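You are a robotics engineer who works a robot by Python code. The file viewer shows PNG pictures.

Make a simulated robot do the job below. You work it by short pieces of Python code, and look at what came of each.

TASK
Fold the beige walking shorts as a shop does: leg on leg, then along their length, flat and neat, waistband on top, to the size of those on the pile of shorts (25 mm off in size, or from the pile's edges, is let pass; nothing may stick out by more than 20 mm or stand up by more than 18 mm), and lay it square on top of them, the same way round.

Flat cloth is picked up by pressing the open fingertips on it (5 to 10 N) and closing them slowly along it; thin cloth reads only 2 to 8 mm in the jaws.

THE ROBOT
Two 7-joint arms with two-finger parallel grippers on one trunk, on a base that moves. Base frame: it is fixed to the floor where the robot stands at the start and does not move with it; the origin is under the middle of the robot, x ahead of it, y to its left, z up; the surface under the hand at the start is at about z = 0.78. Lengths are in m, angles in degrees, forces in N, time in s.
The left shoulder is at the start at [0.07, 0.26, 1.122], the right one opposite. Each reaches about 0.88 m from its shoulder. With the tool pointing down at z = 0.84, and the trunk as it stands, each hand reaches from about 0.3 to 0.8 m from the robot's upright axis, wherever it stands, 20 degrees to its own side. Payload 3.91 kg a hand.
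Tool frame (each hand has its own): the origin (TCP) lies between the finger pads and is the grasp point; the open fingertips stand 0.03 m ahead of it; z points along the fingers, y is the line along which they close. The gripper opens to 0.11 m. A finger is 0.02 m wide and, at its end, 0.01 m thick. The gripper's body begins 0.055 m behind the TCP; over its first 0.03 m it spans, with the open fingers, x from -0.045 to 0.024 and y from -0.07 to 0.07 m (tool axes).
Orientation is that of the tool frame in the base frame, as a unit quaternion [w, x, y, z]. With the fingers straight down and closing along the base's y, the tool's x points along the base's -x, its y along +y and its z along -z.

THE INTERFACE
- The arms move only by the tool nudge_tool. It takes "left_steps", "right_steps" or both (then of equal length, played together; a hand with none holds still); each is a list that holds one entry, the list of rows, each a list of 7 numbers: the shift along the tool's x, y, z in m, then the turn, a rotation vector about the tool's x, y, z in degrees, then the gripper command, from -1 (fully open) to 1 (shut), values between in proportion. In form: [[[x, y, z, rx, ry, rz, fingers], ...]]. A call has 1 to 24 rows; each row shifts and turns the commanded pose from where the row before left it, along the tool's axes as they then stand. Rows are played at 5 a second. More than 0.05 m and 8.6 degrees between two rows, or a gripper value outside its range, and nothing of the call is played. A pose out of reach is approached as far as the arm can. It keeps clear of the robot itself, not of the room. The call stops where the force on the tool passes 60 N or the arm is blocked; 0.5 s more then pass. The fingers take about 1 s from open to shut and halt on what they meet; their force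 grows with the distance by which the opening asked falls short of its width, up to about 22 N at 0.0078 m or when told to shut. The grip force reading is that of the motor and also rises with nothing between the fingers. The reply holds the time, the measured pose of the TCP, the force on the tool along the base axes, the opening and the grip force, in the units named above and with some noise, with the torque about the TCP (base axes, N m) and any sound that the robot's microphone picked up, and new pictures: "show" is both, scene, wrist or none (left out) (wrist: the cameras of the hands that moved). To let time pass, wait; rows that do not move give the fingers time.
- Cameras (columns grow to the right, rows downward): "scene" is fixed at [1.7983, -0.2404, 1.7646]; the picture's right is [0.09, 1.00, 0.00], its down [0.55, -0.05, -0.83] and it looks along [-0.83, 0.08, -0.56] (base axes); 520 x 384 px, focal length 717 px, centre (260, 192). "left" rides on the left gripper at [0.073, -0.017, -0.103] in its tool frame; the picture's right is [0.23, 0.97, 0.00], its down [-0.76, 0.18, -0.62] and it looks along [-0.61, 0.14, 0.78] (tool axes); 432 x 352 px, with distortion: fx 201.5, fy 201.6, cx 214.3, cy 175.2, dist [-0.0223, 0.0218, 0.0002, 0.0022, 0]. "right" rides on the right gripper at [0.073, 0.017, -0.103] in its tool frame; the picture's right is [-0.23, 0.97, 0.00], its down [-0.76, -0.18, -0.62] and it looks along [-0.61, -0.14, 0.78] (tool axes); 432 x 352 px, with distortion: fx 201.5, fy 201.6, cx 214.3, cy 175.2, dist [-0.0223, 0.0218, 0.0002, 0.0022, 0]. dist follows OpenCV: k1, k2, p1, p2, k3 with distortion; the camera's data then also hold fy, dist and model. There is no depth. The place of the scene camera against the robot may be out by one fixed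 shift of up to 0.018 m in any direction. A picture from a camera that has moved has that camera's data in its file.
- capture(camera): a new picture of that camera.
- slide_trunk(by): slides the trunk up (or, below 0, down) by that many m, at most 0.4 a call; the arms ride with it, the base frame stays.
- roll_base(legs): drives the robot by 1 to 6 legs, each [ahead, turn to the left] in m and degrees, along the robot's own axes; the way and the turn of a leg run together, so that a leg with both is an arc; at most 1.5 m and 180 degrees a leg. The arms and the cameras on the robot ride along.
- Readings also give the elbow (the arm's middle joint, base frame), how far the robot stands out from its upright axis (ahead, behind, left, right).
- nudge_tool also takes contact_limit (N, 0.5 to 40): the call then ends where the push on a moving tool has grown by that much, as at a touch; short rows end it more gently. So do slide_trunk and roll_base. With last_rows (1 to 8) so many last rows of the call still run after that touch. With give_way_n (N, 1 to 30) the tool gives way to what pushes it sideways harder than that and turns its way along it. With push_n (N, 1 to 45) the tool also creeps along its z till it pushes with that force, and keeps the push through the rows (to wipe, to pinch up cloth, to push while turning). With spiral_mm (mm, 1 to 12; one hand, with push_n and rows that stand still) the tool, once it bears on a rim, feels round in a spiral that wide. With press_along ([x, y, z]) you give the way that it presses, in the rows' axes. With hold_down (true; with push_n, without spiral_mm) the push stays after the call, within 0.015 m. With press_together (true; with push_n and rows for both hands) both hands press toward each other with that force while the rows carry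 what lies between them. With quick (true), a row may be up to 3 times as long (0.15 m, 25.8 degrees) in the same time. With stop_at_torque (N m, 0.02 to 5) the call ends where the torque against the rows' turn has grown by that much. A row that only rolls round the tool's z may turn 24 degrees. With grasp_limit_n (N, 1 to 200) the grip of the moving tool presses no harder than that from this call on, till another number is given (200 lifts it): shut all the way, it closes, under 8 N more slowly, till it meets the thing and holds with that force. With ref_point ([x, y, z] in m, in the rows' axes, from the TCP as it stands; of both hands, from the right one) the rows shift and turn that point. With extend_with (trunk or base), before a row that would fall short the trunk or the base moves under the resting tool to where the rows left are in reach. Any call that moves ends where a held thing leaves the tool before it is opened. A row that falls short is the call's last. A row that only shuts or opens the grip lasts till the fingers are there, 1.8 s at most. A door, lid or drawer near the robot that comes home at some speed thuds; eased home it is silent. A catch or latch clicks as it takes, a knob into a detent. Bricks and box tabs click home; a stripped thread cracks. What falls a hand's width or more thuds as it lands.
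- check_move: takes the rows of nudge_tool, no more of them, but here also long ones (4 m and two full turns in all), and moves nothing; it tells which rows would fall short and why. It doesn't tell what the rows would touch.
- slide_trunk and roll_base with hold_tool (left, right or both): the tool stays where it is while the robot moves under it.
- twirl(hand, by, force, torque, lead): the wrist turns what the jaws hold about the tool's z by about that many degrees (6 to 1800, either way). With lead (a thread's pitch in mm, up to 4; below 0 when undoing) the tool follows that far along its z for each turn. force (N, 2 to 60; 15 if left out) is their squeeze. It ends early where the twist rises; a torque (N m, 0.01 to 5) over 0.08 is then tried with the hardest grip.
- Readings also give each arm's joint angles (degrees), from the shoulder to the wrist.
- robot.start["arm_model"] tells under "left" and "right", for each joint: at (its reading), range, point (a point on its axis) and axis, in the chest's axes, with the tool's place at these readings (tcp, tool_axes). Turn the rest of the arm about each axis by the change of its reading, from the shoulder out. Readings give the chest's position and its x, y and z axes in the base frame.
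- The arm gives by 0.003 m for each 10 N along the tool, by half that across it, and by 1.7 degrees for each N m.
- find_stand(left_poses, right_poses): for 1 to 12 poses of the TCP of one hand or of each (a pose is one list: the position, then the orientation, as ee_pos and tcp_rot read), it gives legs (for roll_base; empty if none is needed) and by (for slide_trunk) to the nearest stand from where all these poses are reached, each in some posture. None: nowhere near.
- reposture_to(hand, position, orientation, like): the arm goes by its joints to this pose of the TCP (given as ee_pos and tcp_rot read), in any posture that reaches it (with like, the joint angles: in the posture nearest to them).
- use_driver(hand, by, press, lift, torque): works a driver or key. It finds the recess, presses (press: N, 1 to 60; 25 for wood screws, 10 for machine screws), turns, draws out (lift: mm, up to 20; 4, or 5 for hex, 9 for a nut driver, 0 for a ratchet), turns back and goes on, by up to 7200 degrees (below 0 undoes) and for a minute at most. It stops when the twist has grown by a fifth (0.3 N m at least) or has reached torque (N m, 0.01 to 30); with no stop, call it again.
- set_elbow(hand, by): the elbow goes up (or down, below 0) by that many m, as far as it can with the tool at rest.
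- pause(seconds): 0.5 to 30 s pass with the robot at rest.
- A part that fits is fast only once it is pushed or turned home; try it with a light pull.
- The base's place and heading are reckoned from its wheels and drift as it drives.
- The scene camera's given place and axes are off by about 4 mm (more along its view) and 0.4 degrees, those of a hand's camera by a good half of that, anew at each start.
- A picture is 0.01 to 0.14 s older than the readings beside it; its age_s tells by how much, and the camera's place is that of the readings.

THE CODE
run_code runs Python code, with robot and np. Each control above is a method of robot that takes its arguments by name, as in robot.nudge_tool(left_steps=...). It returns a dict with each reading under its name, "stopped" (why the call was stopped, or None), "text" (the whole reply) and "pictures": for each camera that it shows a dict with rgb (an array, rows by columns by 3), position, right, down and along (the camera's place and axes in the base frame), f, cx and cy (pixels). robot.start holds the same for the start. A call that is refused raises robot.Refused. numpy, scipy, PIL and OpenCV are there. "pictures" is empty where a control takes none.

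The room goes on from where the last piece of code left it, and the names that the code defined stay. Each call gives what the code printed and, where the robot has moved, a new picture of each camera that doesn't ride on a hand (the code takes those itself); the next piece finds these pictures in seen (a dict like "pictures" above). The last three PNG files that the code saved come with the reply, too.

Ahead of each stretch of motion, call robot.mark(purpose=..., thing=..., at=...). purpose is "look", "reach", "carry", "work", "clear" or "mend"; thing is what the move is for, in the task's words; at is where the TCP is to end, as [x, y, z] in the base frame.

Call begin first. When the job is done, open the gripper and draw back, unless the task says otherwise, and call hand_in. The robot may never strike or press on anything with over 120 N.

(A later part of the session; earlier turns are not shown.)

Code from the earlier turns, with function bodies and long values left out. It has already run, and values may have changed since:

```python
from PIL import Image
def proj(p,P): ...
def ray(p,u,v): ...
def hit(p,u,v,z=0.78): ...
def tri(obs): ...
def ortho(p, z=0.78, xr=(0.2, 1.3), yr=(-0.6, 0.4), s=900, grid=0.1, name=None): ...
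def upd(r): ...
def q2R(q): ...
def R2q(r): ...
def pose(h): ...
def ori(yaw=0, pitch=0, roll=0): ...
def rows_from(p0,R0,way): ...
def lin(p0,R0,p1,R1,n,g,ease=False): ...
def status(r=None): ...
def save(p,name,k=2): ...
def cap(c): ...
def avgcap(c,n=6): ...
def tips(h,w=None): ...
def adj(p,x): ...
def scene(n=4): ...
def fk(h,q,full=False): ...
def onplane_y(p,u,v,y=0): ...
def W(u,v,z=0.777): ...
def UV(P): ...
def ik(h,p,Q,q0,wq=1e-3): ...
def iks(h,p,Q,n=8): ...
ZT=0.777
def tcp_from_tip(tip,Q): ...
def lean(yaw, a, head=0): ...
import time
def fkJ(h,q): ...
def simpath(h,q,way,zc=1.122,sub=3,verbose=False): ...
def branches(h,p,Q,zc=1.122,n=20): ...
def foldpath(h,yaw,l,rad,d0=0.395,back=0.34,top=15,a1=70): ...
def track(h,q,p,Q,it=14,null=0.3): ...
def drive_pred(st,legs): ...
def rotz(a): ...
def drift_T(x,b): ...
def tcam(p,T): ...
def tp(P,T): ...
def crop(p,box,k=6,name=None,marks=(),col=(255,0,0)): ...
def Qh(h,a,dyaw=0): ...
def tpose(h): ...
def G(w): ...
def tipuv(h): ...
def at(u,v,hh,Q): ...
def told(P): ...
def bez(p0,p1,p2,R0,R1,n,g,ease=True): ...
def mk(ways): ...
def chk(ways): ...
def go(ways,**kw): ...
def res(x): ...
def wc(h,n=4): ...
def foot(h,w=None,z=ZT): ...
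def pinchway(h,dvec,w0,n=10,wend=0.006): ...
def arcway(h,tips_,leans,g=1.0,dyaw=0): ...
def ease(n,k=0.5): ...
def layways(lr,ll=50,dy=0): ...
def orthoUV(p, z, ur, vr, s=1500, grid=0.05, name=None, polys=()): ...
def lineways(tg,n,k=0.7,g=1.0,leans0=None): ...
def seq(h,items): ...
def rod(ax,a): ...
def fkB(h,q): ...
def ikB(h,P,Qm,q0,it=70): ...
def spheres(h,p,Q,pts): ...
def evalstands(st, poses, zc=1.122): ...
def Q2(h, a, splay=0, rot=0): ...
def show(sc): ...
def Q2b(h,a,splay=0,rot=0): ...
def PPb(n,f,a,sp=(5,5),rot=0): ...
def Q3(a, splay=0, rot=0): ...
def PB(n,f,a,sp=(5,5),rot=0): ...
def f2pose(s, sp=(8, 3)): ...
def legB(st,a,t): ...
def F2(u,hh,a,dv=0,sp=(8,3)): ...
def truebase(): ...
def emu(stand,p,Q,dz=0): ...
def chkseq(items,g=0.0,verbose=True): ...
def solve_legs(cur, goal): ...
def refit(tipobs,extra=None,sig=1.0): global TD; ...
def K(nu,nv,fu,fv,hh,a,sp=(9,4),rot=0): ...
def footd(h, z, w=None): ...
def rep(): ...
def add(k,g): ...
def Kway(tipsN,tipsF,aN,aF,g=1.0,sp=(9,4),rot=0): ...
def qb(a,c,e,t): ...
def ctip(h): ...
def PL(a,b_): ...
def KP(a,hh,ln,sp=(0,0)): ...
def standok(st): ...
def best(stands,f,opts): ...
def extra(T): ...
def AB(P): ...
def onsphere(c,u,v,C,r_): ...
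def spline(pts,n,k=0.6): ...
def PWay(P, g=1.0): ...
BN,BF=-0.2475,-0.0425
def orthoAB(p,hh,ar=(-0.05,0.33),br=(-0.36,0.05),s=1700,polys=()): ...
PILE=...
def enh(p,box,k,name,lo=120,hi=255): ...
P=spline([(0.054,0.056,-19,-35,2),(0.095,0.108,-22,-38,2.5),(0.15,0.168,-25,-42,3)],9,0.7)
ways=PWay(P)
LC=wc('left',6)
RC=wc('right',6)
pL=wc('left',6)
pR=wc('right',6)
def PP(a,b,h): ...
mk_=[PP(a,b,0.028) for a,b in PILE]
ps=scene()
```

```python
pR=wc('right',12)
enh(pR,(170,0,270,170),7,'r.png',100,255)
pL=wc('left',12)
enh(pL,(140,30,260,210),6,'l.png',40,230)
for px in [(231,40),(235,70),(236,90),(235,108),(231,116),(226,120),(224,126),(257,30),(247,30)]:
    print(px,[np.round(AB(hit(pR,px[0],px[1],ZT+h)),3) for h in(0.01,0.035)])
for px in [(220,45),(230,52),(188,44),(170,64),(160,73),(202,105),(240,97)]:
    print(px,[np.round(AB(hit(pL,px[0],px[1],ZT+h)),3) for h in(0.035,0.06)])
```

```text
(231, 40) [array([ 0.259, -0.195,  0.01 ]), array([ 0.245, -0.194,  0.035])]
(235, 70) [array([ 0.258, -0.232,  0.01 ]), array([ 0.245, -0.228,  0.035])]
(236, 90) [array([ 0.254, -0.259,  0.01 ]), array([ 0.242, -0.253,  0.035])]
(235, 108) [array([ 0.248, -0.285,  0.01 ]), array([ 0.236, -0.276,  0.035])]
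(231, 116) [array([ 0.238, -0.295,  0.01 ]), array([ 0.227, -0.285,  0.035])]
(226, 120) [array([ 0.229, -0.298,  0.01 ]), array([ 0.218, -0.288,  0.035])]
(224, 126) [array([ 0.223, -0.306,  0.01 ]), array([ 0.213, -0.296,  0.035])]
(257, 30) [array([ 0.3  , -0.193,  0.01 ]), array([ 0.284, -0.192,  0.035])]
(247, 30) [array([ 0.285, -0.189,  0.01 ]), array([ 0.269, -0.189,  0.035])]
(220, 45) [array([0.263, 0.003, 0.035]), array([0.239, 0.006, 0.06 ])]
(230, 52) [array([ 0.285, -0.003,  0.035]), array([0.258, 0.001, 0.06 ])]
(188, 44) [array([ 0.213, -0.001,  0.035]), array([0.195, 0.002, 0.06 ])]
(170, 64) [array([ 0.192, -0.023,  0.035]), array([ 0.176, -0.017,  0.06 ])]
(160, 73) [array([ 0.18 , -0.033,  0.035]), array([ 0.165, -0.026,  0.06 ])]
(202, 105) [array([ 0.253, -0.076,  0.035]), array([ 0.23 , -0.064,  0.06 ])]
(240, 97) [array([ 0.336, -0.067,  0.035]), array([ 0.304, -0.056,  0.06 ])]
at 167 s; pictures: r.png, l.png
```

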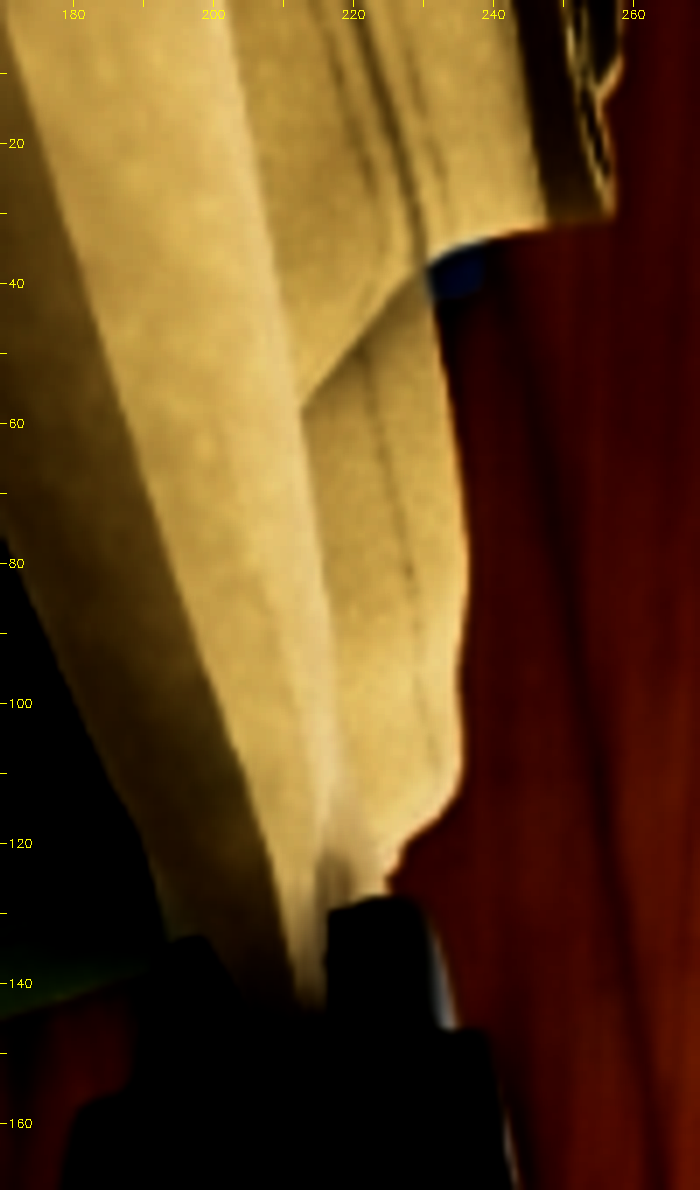

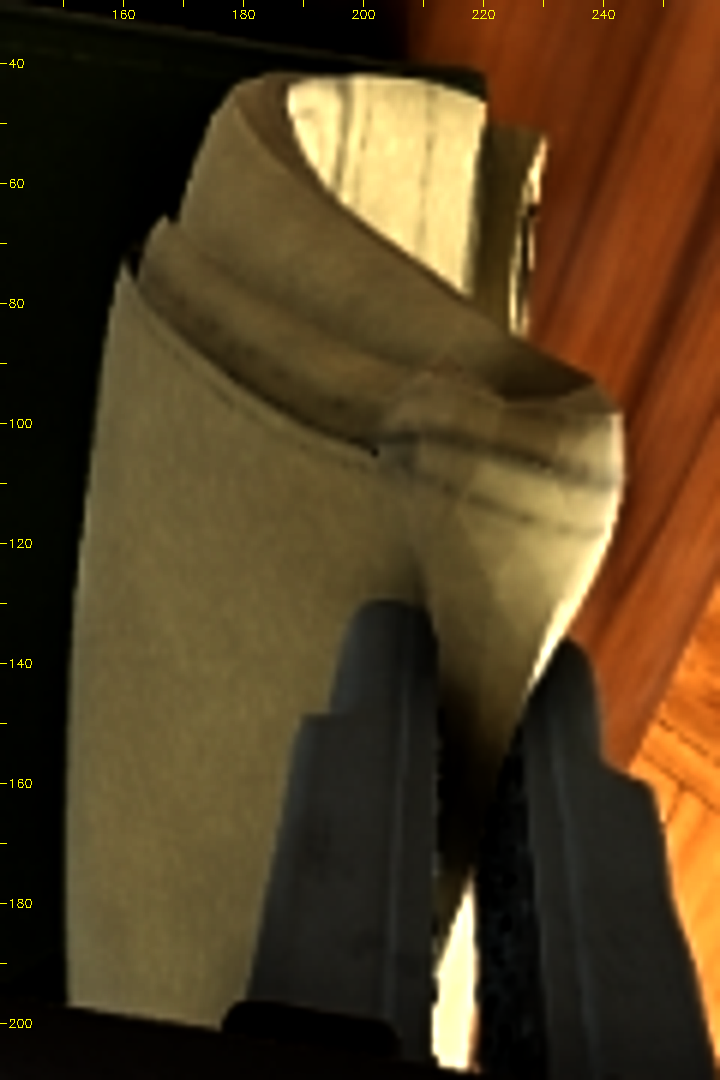

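```python
P=spline([(0.15,0.168,-25,-42,3),(0.182,0.198,-26,-42,3.5),(0.212,0.226,-27,-43,4)],6)
print(np.round(P,3))
ways=PWay(P); chk(ways)
uv=PL(0.212,BN)
robot.mark(purpose='mend',thing='beige walking shorts: free the tucked hem',at=told(W(uv[0],uv[1],ZT+0.226+0.027)))
go(ways)
pL=wc('left',8); pR=wc('right',8)
crop(pL,(100,10,300,220),5,'l.png',mk_); crop(pR,(130,0,300,180),6,'r.png',mk_)
```

```text
[[  0.157   0.174 -25.203 -41.945   3.102]
 [  0.168   0.184 -25.542 -41.894   3.271]
 [  0.181   0.197 -25.967 -41.983   3.483]
 [  0.194   0.21  -26.408 -42.321   3.704]
 [  0.205   0.22  -26.776 -42.728   3.888]
 [  0.212   0.226 -27.    -43.      4.   ]]
left_steps 6 max step 0.018 0.4
right_steps 6 max step 0.018 0.5
every row is in reach
stopped: None
left tip [0.7624 0.1956 0.226 ] F [0.1, -2.2, -1.2] w 0.0076 gf 20.4 J [103.3, 15.3, -97.1, 64.2, -49.8, 5.9, 12.8]
right tip [ 0.7962 -0.0066  0.2252] F [0.1, 1.7, -0.6] w 0.0078 gf 20.6 J [126.8, -2.0, -124.5, 85.0, -70.8, 15.0, -58.1]
["left joints allow a turn about the tool's z of: [220.0, -200.0]", "right joints allow a turn about the tool's z of: [230.0, -120.0]"]
at 172 s; pictures: scene, l.png, r.png
```

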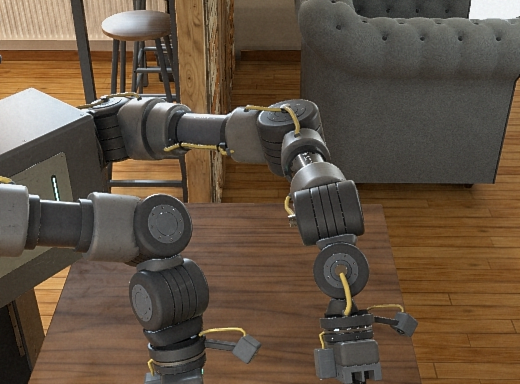

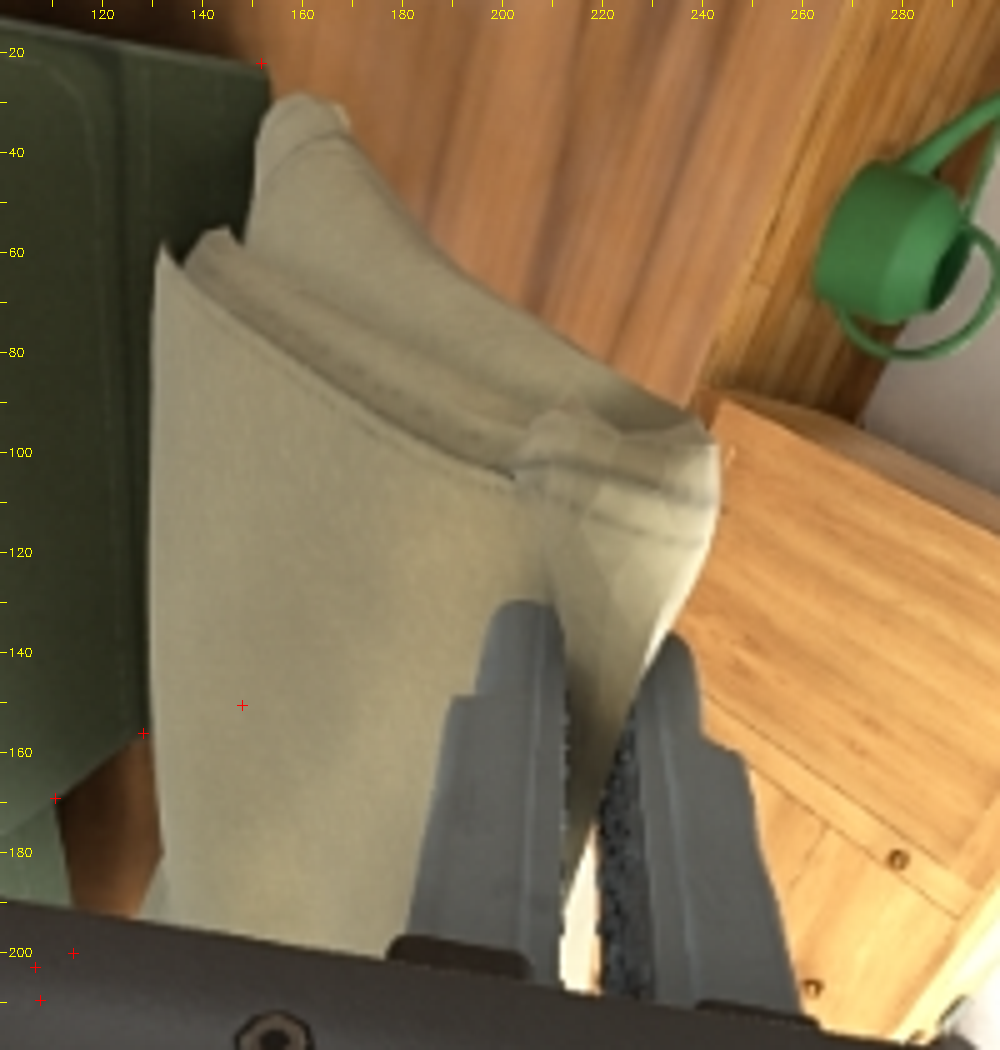

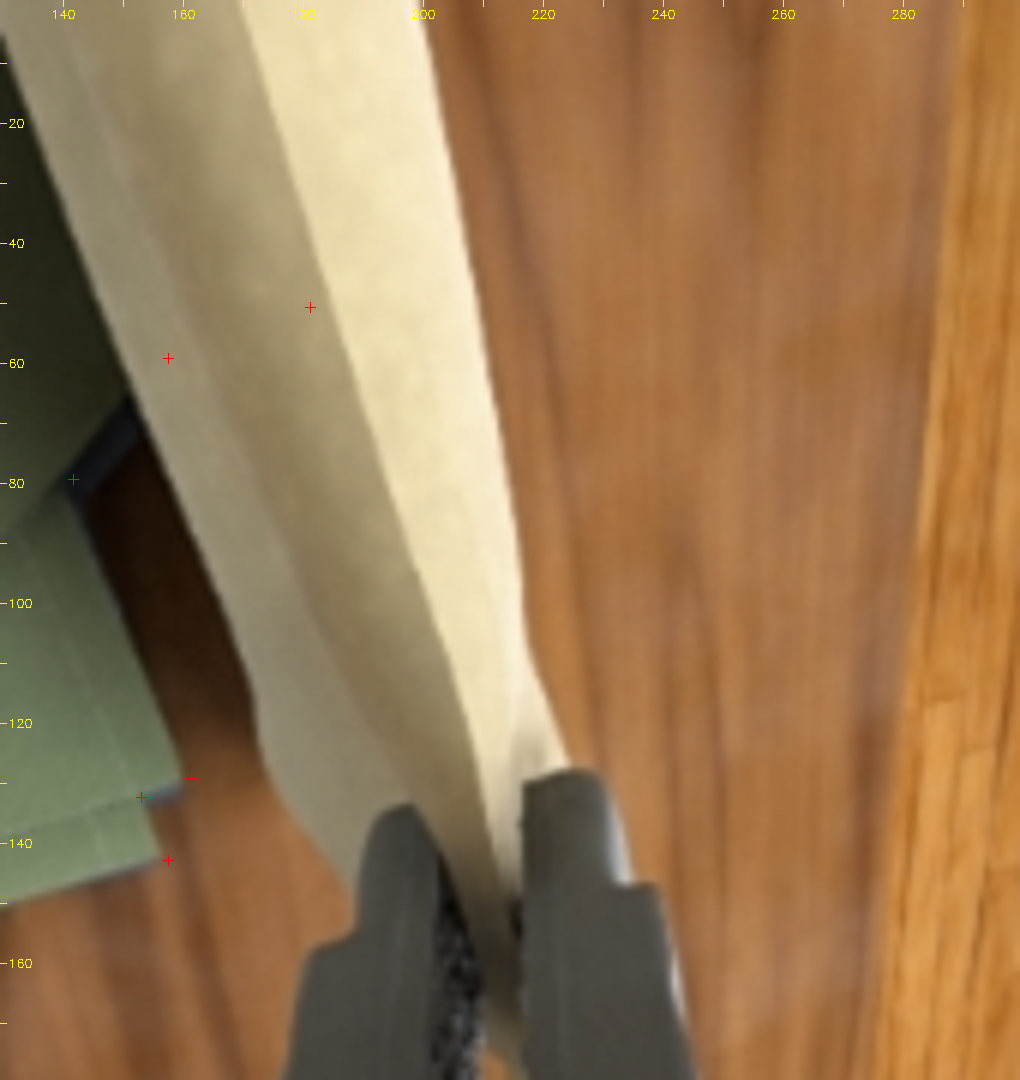

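```python
pL=wc('left',12); pR=wc('right',12)
enh(pL,(90,130,200,215),9,'l.png',20,200); enh(pR,(130,70,240,175),9,'r.png',40,230)
def rayAB(p,u,v):
    c=AB(p['position']); q=AB(hit(p,u,v,ZT+0.0)); d=q-c; return c,d/np.linalg.norm(d)
def planeAB(p,px1,px2):
    c,d1=rayAB(p,*px1); _,d2=rayAB(p,*px2); n=np.cross(d1,d2); n/=np.linalg.norm(n); return c,n
cR,nR=planeAB(pR,(131,8),(168,104))
for px in [(132,58),(130,90),(129.5,120),(130,150),(132,178)]:
    c,d=rayAB(pL,*px); t=((cR-c)@nR)/(d@nR); print(px,np.round(c+t*d,3))
for px in [(171,115),(173,126),(180,138),(188,148)]:
    print(px,[np.round(AB(hit(pR,px[0],px[1],ZT+h)),3) for h in(0.03,0.05,0.07)])
for px in [(132,180),(126,192)]:
    print(px,[np.round(AB(hit(pL,px[0],px[1],ZT+h)),3) for h in(0.03,0.05,0.07)])
for px in [(132,58),(144,55),(152,35),(160,28),(168,31)]:
    print(px,[np.round(AB(hit(pL,px[0],px[1],ZT+h)),3) for h in(0.01,0.03,0.05)])
```

```text
(132, 58) [ 0.201 -0.015  0.116]
(130, 90) [ 0.204 -0.049  0.102]
(129.5, 120) [ 0.207 -0.088  0.092]
(130, 150) [ 0.211 -0.137  0.083]
(132, 178) [ 0.213 -0.19   0.082]
(171, 115) [array([ 0.222, -0.267,  0.03 ]), array([ 0.219, -0.262,  0.05 ]), array([ 0.215, -0.257,  0.07 ])]
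(173, 126) [array([ 0.219, -0.284,  0.03 ]), array([ 0.216, -0.278,  0.05 ]), array([ 0.213, -0.272,  0.07 ])]
(180, 138) [array([ 0.224, -0.308,  0.03 ]), array([ 0.22, -0.3 ,  0.05]), array([ 0.216, -0.293,  0.07 ])]
(188, 148) [array([ 0.231, -0.33 ,  0.03 ]), array([ 0.227, -0.321,  0.05 ]), array([ 0.223, -0.313,  0.07 ])]
(132, 180) [array([ 0.235, -0.244,  0.03 ]), array([ 0.227, -0.225,  0.05 ]), array([ 0.218, -0.205,  0.07 ])]
(126, 192) [array([ 0.223, -0.27 ,  0.03 ]), array([ 0.215, -0.249,  0.05 ]), array([ 0.207, -0.228,  0.07 ])]
(132, 58) [array([ 0.25, -0.04,  0.01]), array([ 0.241, -0.036,  0.03 ]), array([ 0.231, -0.031,  0.05 ])]
(144, 55) [array([ 0.267, -0.035,  0.01 ]), array([ 0.257, -0.031,  0.03 ]), array([ 0.247, -0.027,  0.05 ])]
(152, 35) [array([ 0.279, -0.01 ,  0.01 ]), array([ 0.268, -0.007,  0.03 ]), array([ 0.257, -0.005,  0.05 ])]
(160, 28) [array([ 0.291, -0.   ,  0.01 ]), array([0.279, 0.002, 0.03 ]), array([0.267, 0.004, 0.05 ])]
(168, 31) [array([ 0.304, -0.002,  0.01 ]), array([0.291, 0.   , 0.03 ]), array([0.278, 0.002, 0.05 ])]
at 172 s; pictures: l.png, r.png
```

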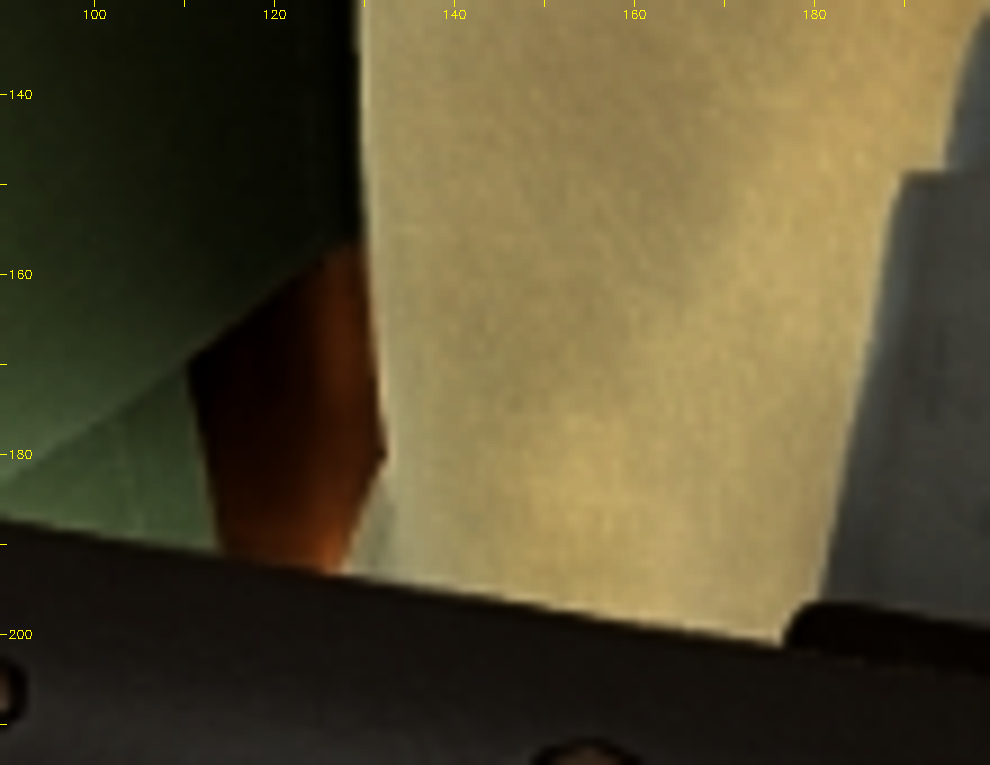

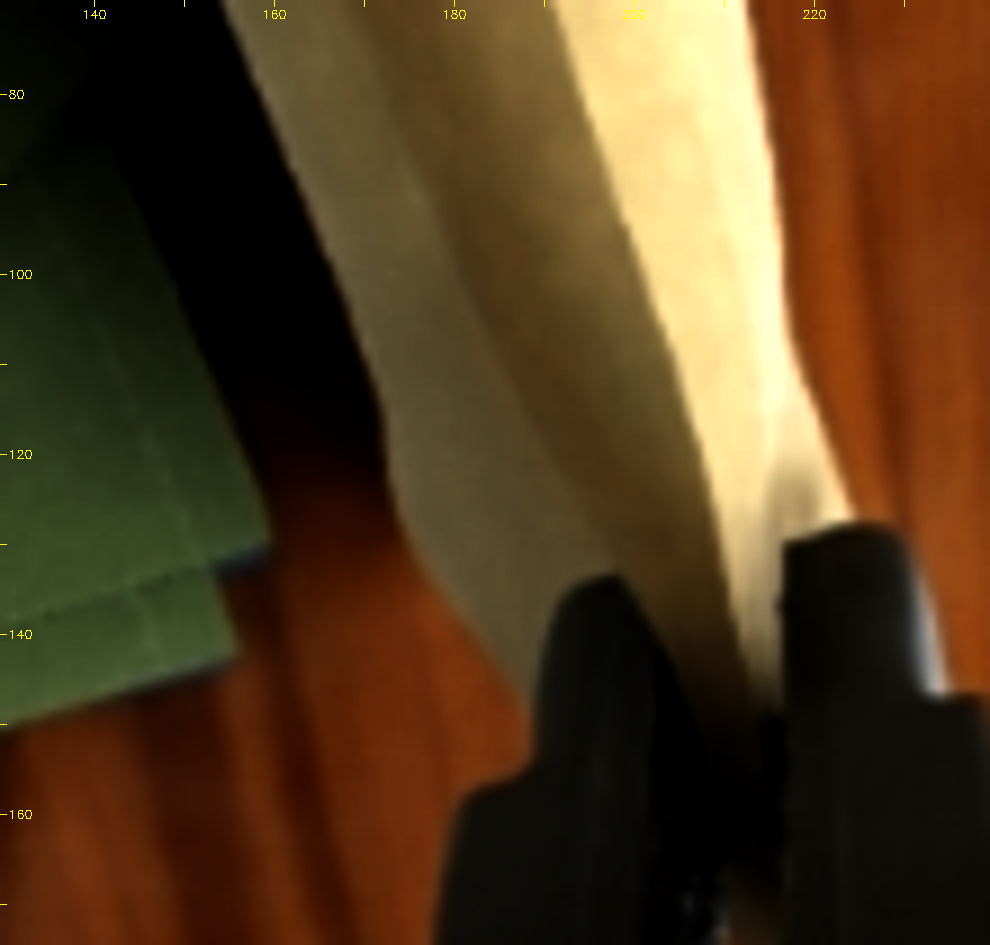

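```python
P=spline([(0.212,0.226,-27,-43,4),(0.232,0.222,-28,-44,4),(0.236,0.208,-28,-44,4),(0.208,0.194,-27,-43,4),(0.168,0.183,-26,-42,3.5),(0.122,0.151,-24,-40,3)],13,0.4)
print(np.round(P,3))
ways=PWay(P); chk(ways)
```

```text
[[  0.221   0.226 -27.509 -43.509   4.001]
 [  0.231   0.223 -27.961 -43.961   4.   ]
 [  0.236   0.212 -28.056 -44.056   3.998]
 [  0.231   0.201 -27.764 -43.764   4.015]
 [  0.217   0.196 -27.254 -43.254   4.024]
 [  0.199   0.192 -26.769 -42.769   3.941]
 [  0.184   0.189 -26.409 -42.409   3.755]
 [  0.17    0.184 -26.072 -42.072   3.539]
 [  0.158   0.178 -25.667 -41.667   3.361]
 [  0.147   0.171 -25.212 -41.212   3.231]
 [  0.137   0.163 -24.758 -40.758   3.133]
 [  0.129   0.157 -24.346 -40.346   3.058]
 [  0.122   0.151 -24.    -40.      3.   ]]
left_steps 13 max step 0.017 0.9
right_steps 13 max step 0.017 0.8
every row is in reach
at 172 s; pictures: scene
```

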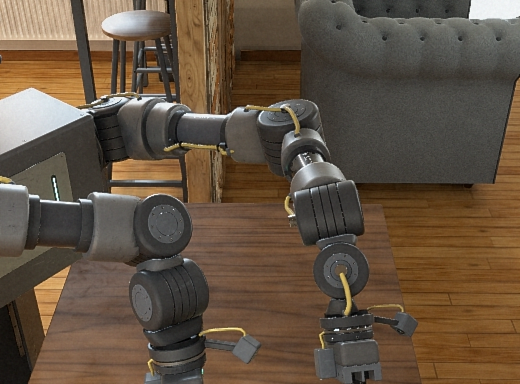

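```python
P=spline([(0.212,0.226,-27,-43,4),(0.232,0.222,-28,-44,4),(0.236,0.208,-28,-44,4),(0.208,0.194,-27,-43,4),(0.168,0.183,-26,-42,3.5)],9,0.4)
ways=PWay(P)
uv=PL(0.042,BN)
robot.mark(purpose='carry',thing='folded beige walking shorts onto the pile',at=told(W(uv[0],uv[1],ZT+0.055+0.028)))
go(ways)
pL=wc('left',8); pR=wc('right',8)
crop(pL,(100,10,300,220),5,'l.png',mk_); crop(pR,(130,0,300,180),6,'r.png',mk_)
```

```text
stopped: None
left tip [0.7191 0.1885 0.1829] F [0.0, -1.8, -0.5] w 0.0076 gf 20.4 J [99.4, 23.2, -95.8, 78.1, -48.8, -1.9, 15.1]
right tip [ 0.7511 -0.0134  0.1832] F [0.2, 1.0, -0.4] w 0.0078 gf 20.3 J [123.4, -5.2, -121.9, 89.8, -72.0, 12.0, -49.6]
["left joints allow a turn about the tool's z of: [210.0, -180.0]", "right joints allow a turn about the tool's z of: [220.0, -130.0]"]
at 175 s; pictures: scene, l.png, r.png
```

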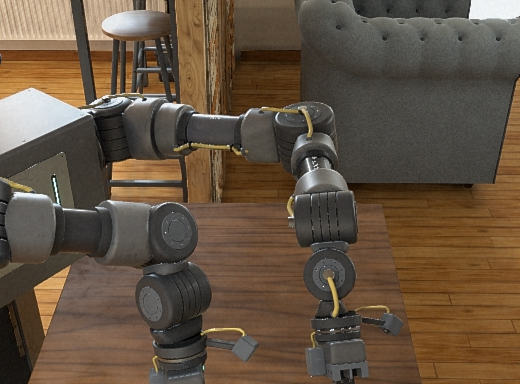

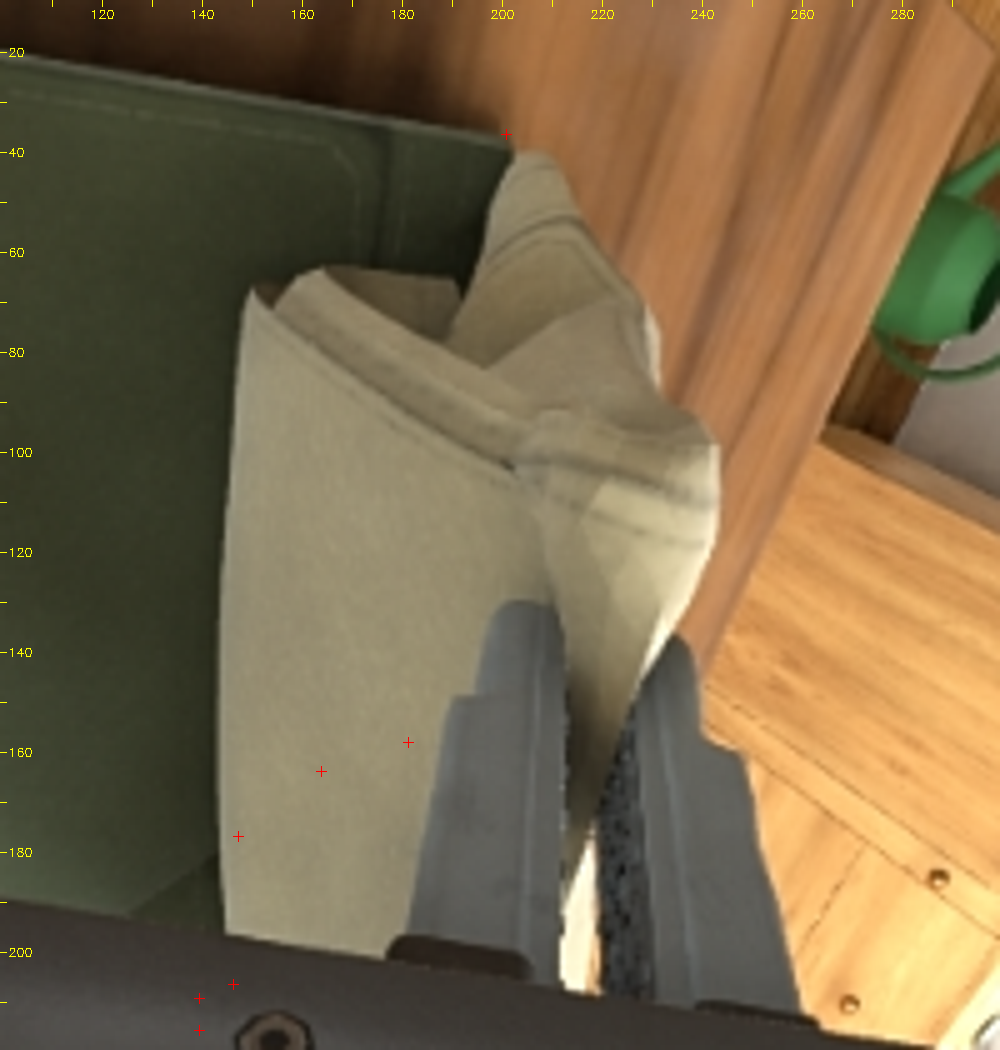

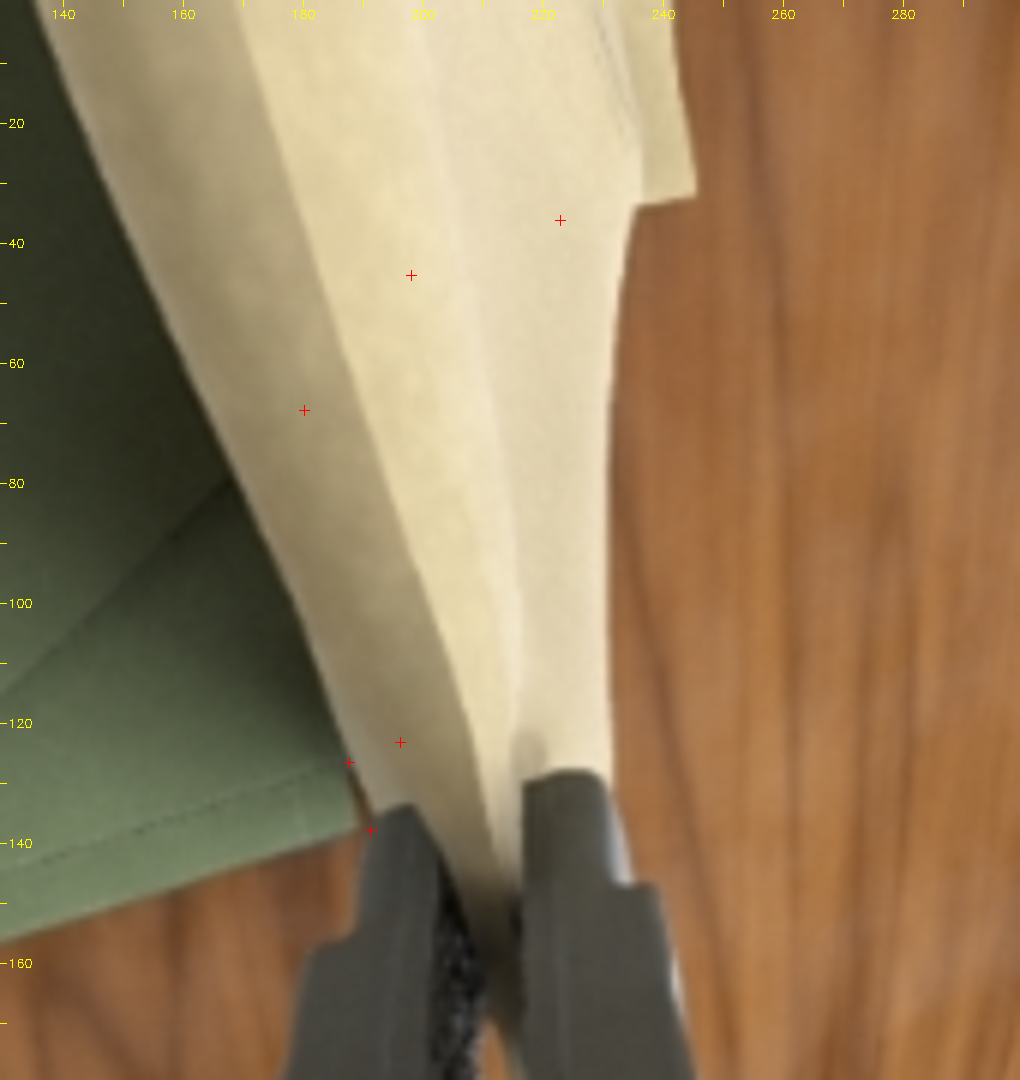

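```python
pL=wc('left',12); pR=wc('right',12)
enh(pL,(140,25,255,125),9,'l.png',10,210); enh(pR,(200,0,270,70),9,'r.png',120,255)
for px in [(203,40),(209,40),(213,50),(228,70),(231,82),(190,66),(164,63),(150,67),(196,84),(218,73)]:
    print(px,[np.round(AB(hit(pL,px[0],px[1],ZT+h)),3) for h in(0.003,0.03,0.06,0.09)])
for px in [(245,32),(236,34),(241,0),(231,80),(231,125)]:
    print(px,[np.round(AB(hit(pR,px[0],px[1],ZT+h)),3) for h in(0.003,0.03,0.06,0.09)])
```

```text
(203, 40) [array([ 0.294, -0.   ,  0.003]), array([0.271, 0.003, 0.03 ]), array([0.245, 0.006, 0.06 ]), array([0.22 , 0.009, 0.09 ])]
(209, 40) [array([0.305, 0.001, 0.003]), array([0.281, 0.004, 0.03 ]), array([0.254, 0.007, 0.06 ]), array([0.227, 0.01 , 0.09 ])]
(213, 50) [array([ 0.317, -0.011,  0.003]), array([ 0.292, -0.007,  0.03 ]), array([ 0.264, -0.002,  0.06 ]), array([0.235, 0.002, 0.09 ])]
(228, 70) [array([ 0.362, -0.038,  0.003]), array([ 0.332, -0.031,  0.03 ]), array([ 0.299, -0.023,  0.06 ]), array([ 0.266, -0.016,  0.09 ])]
(231, 82) [array([ 0.379, -0.058,  0.003]), array([ 0.347, -0.049,  0.03 ]), array([ 0.312, -0.039,  0.06 ]), array([ 0.277, -0.03 ,  0.09 ])]
(190, 66) [array([ 0.277, -0.036,  0.003]), array([ 0.256, -0.029,  0.03 ]), array([ 0.232, -0.022,  0.06 ]), array([ 0.208, -0.015,  0.09 ])]
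(164, 63) [array([ 0.232, -0.034,  0.003]), array([ 0.216, -0.028,  0.03 ]), array([ 0.197, -0.021,  0.06 ]), array([ 0.178, -0.014,  0.09 ])]
(150, 67) [array([ 0.212, -0.04 ,  0.003]), array([ 0.197, -0.033,  0.03 ]), array([ 0.181, -0.026,  0.06 ]), array([ 0.164, -0.018,  0.09 ])]
(196, 84) [array([ 0.295, -0.062,  0.003]), array([ 0.272, -0.053,  0.03 ]), array([ 0.246, -0.043,  0.06 ]), array([ 0.22 , -0.032,  0.09 ])]
(218, 73) [array([ 0.339, -0.043,  0.003]), array([ 0.312, -0.036,  0.03 ]), array([ 0.281, -0.028,  0.06 ]), array([ 0.25, -0.02,  0.09])]
(245, 32) [array([ 0.318, -0.19 ,  0.003]), array([ 0.3  , -0.189,  0.03 ]), array([ 0.282, -0.189,  0.06 ]), array([ 0.263, -0.188,  0.09 ])]
(236, 34) [array([ 0.302, -0.189,  0.003]), array([ 0.286, -0.189,  0.03 ]), array([ 0.269, -0.188,  0.06 ]), array([ 0.252, -0.187,  0.09 ])]
(241, 0) [array([ 0.317, -0.153,  0.003]), array([ 0.3  , -0.156,  0.03 ]), array([ 0.281, -0.159,  0.06 ]), array([ 0.262, -0.162,  0.09 ])]
(231, 80) [array([ 0.282, -0.247,  0.003]), array([ 0.268, -0.241,  0.03 ]), array([ 0.252, -0.235,  0.06 ]), array([ 0.237, -0.229,  0.09 ])]
(231, 125) [array([ 0.267, -0.318,  0.003]), array([ 0.254, -0.306,  0.03 ]), array([ 0.24 , -0.293,  0.06 ]), array([ 0.226, -0.28 ,  0.09 ])]
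at 175 s; pictures: l.png, r.png
```

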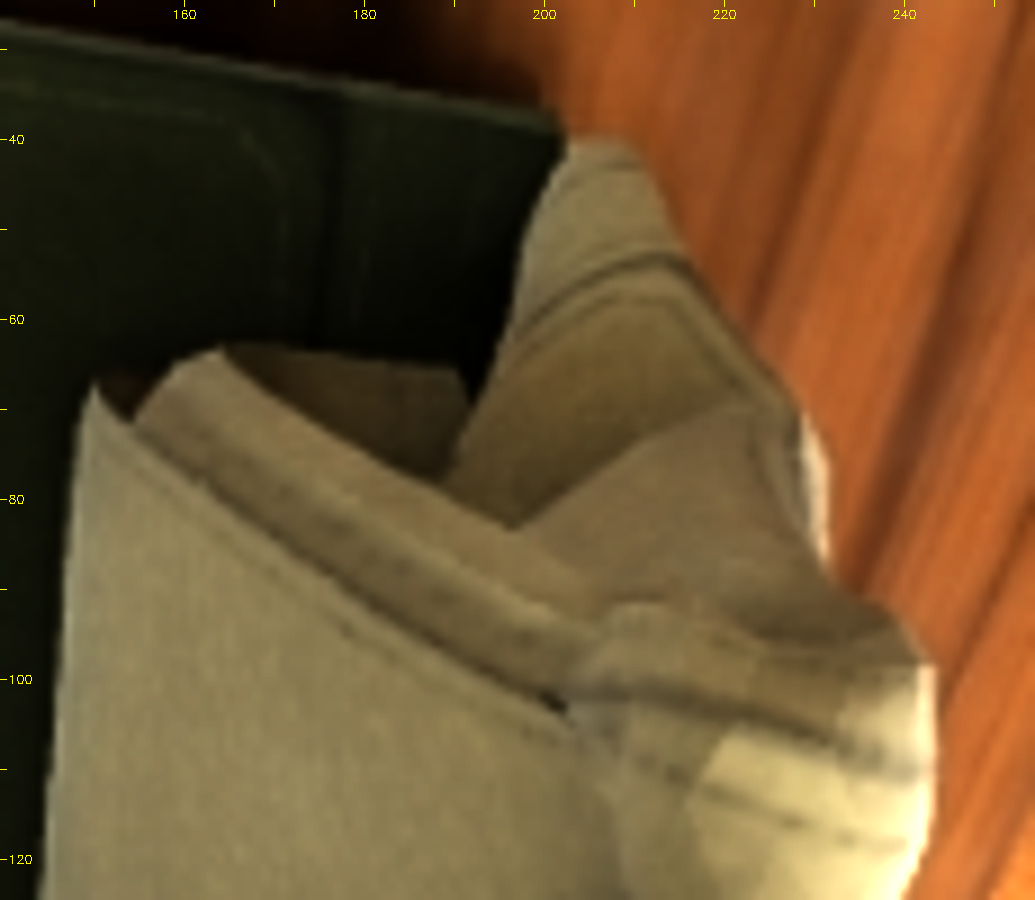

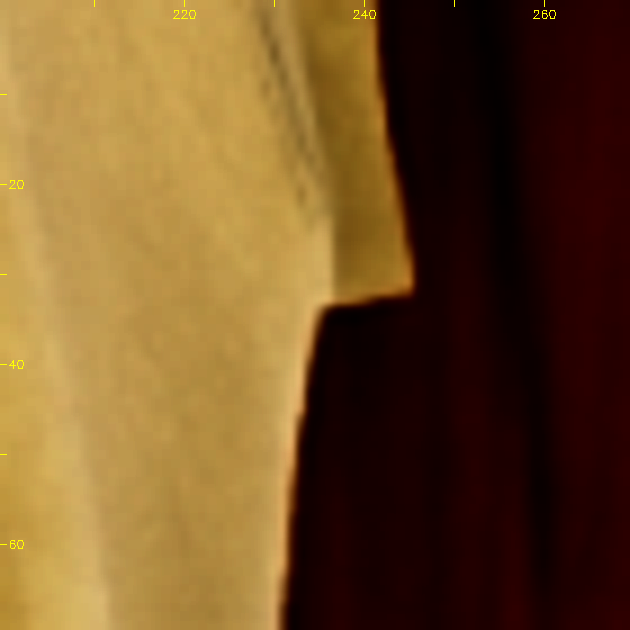

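```python
P=spline([(0.168,0.183,-26,-42,3.5),(0.124,0.158,-24,-40,3),(0.083,0.114,-21.5,-38,2.5)],7,0.4)
ways=PWay(P); chk(ways)
go(ways)
pL=wc('left',8); pR=wc('right',8)
crop(pL,(120,10,320,220),5,'l.png',mk_); crop(pR,(150,0,340,180),6,'r.png',mk_)
```

```text
left_steps 7 max step 0.019 0.8
right_steps 7 max step 0.019 0.8
every row is in reach
stopped: None
left tip [0.6346 0.1746 0.1139] F [0.6, -1.4, -1.0] w 0.0076 gf 20.6 J [95.3, 34.2, -98.6, 94.5, -47.4, -7.7, 16.4]
right tip [ 0.6683 -0.0275  0.1147] F [0.2, 1.2, -0.6] w 0.0078 gf 20.2 J [117.4, -11.0, -119.0, 94.3, -70.7, 10.4, -37.0]
["left joints allow a turn about the tool's z of: [200.0, -170.0]", "right joints allow a turn about the tool's z of: [210.0, -140.0]"]
at 177 s; pictures: scene, l.png, r.png
```

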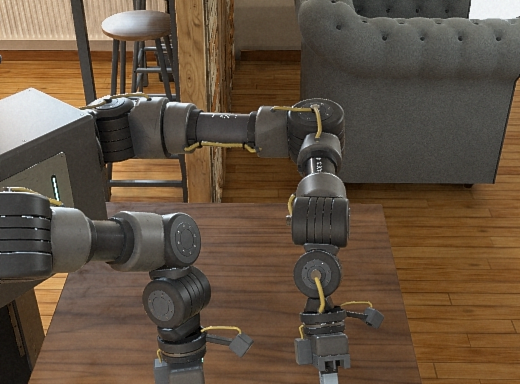

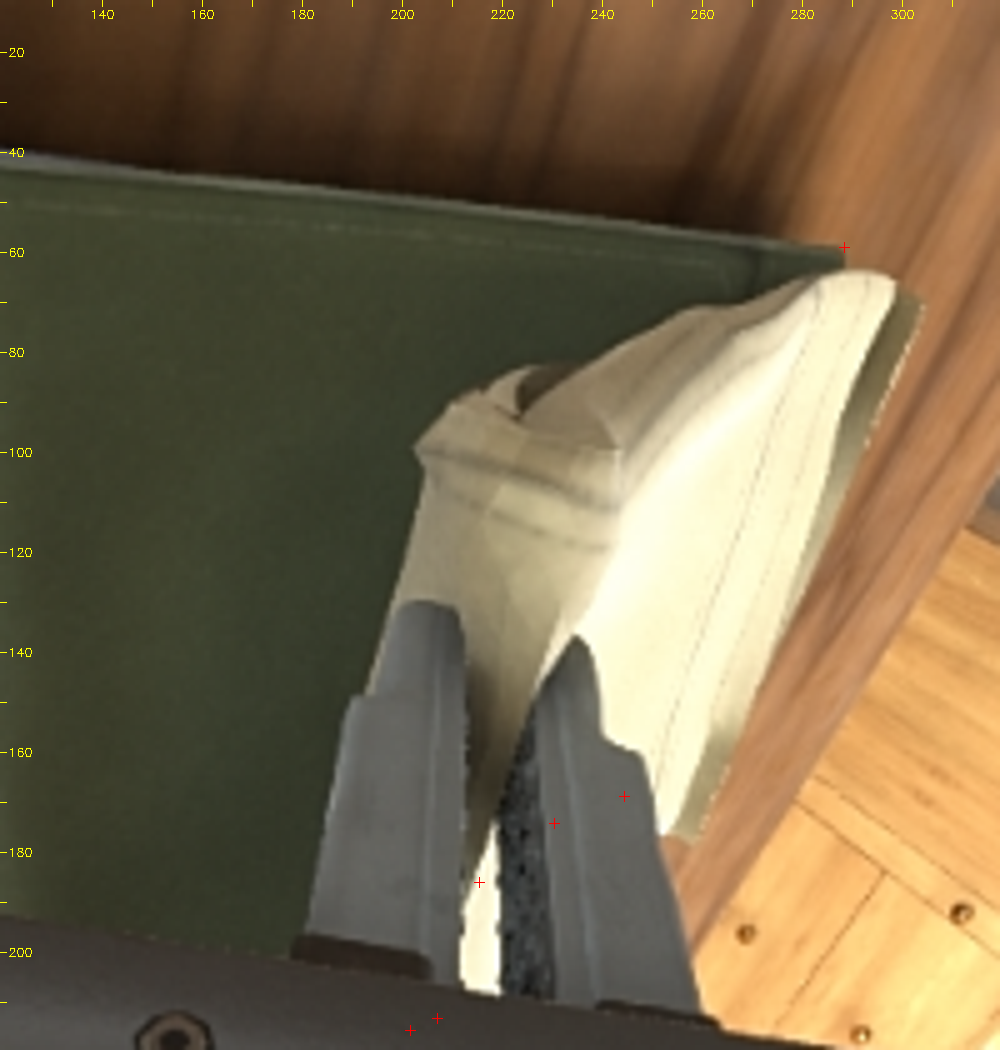

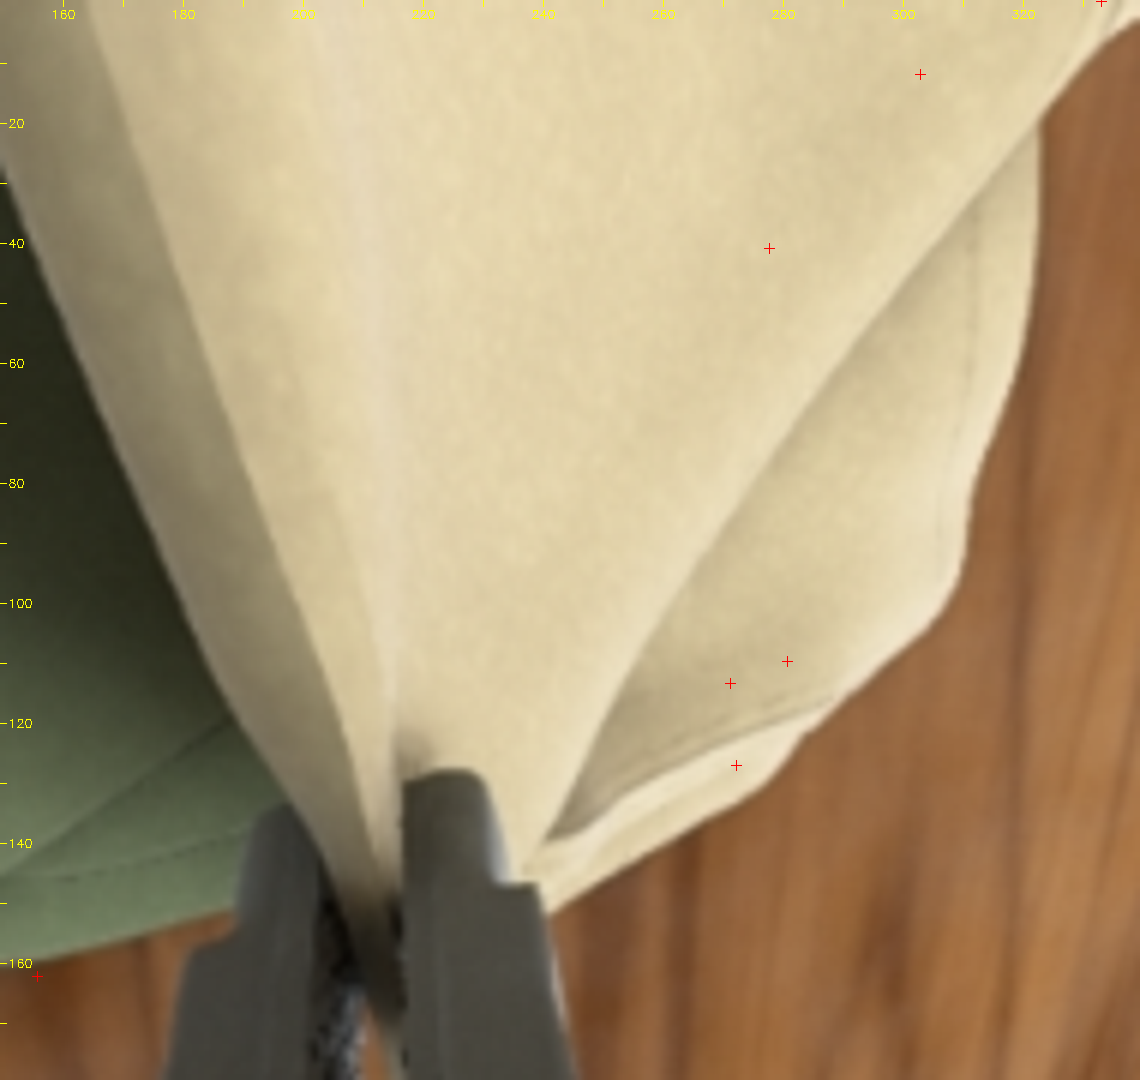

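```python
pL=wc('left',12); pR=wc('right',16)
enh(pR,(230,60,330,160),10,'r.png',110,255)
for px in [(322,30),(319,62),(311,85),(308,100),(289,116),(283,122),(278,130),(262,138),(242,151)]:
    print(px,[np.round(AB(hit(pR,px[0],px[1],ZT+h)),3) for h in(0.003,0.028,0.04)])
for px in [(288,63),(298,66),(304,71),(285,110),(265,165),(259,178)]:
    print(px,[np.round(AB(hit(pL,px[0],px[1],ZT+h)),3) for h in(0.03,0.04,0.05)])
print(AB(pR['position']))
```

```text
(322, 30) [array([ 0.281, -0.214,  0.003]), array([ 0.257, -0.21 ,  0.028]), array([ 0.246, -0.209,  0.04 ])]
(319, 62) [array([ 0.279, -0.249,  0.003]), array([ 0.256, -0.242,  0.028]), array([ 0.245, -0.239,  0.04 ])]
(311, 85) [array([ 0.268, -0.276,  0.003]), array([ 0.246, -0.266,  0.028]), array([ 0.235, -0.261,  0.04 ])]
(308, 100) [array([ 0.264, -0.296,  0.003]), array([ 0.242, -0.284,  0.028]), array([ 0.231, -0.278,  0.04 ])]
(289, 116) [array([ 0.231, -0.309,  0.003]), array([ 0.212, -0.296,  0.028]), array([ 0.203, -0.289,  0.04 ])]
(283, 122) [array([ 0.22 , -0.314,  0.003]), array([ 0.203, -0.301,  0.028]), array([ 0.194, -0.294,  0.04 ])]
(278, 130) [array([ 0.211, -0.324,  0.003]), array([ 0.194, -0.309,  0.028]), array([ 0.187, -0.302,  0.04 ])]
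(262, 138) [array([ 0.183, -0.327,  0.003]), array([ 0.169, -0.312,  0.028]), array([ 0.163, -0.304,  0.04 ])]
(242, 151) [array([ 0.148, -0.334,  0.003]), array([ 0.138, -0.319,  0.028]), array([ 0.133, -0.311,  0.04 ])]
(288, 63) [array([0.268, 0.002, 0.03 ]), array([0.252, 0.003, 0.04 ]), array([0.236, 0.005, 0.05 ])]
(298, 66) [array([ 0.296, -0.   ,  0.03 ]), array([0.279, 0.001, 0.04 ]), array([0.261, 0.003, 0.05 ])]
(304, 71) [array([ 0.319, -0.006,  0.03 ]), array([ 0.3  , -0.004,  0.04 ]), array([ 0.282, -0.002,  0.05 ])]
(285, 110) [array([ 0.316, -0.069,  0.03 ]), array([ 0.297, -0.064,  0.04 ]), array([ 0.279, -0.058,  0.05 ])]
(265, 165) [array([ 0.336, -0.195,  0.03 ]), array([ 0.316, -0.183,  0.04 ]), array([ 0.297, -0.17 ,  0.05 ])]
(259, 178) [array([ 0.337, -0.233,  0.03 ]), array([ 0.317, -0.218,  0.04 ]), array([ 0.297, -0.203,  0.05 ])]
[ 0.04992131 -0.1807877   0.2473    ]
at 177 s; pictures: r.png
```

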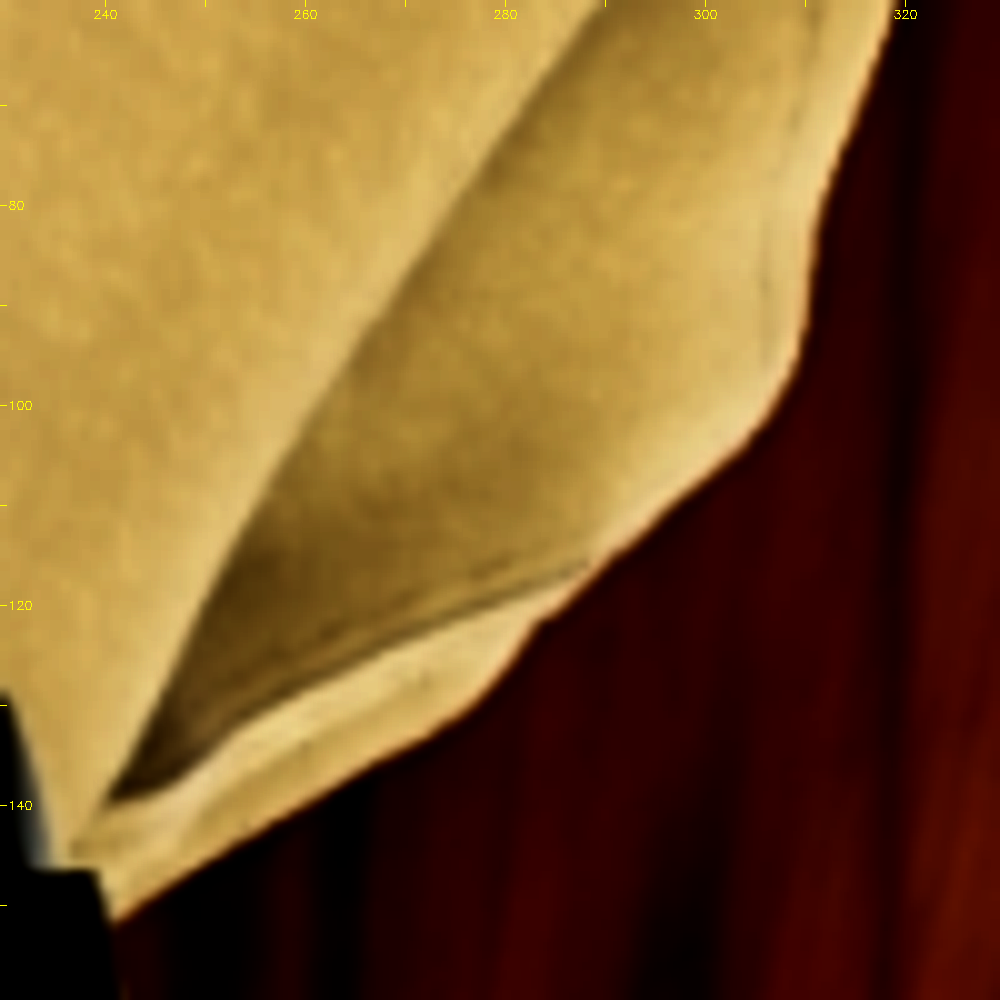

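```python
P=spline([(0.083,0.114,-21.5,-38,2.5),(0.059,0.085,-19.5,-36.5,2.2),(0.042,0.056,-18,-35,2)],7,0.6)
ways=PWay(P); chk(ways)
go(ways)
pL=wc('left',10); pR=wc('right',10)
crop(pL,(170,40,432,260),4,'l.png',mk_); crop(pR,(150,0,432,220),4,'r.png',mk_)
```

```text
left_steps 7 max step 0.013 0.7
right_steps 7 max step 0.013 0.7
every row is in reach
stopped: None
left tip [0.5947 0.1679 0.0567] F [1.2, -1.0, 0.1] w 0.0076 gf 19.9 J [90.6, 37.8, -100.3, 98.7, -46.3, -11.4, 15.0]
right tip [ 0.6282 -0.0347  0.0561] F [0.7, 1.2, 0.2] w 0.0078 gf 19.5 J [110.7, -14.4, -119.5, 94.2, -69.0, 6.5, -32.3]
["left joints allow a turn about the tool's z of: [200.0, -170.0]", "right joints allow a turn about the tool's z of: [210.0, -110.0]"]
at 179 s; pictures: scene, l.png, r.png
```

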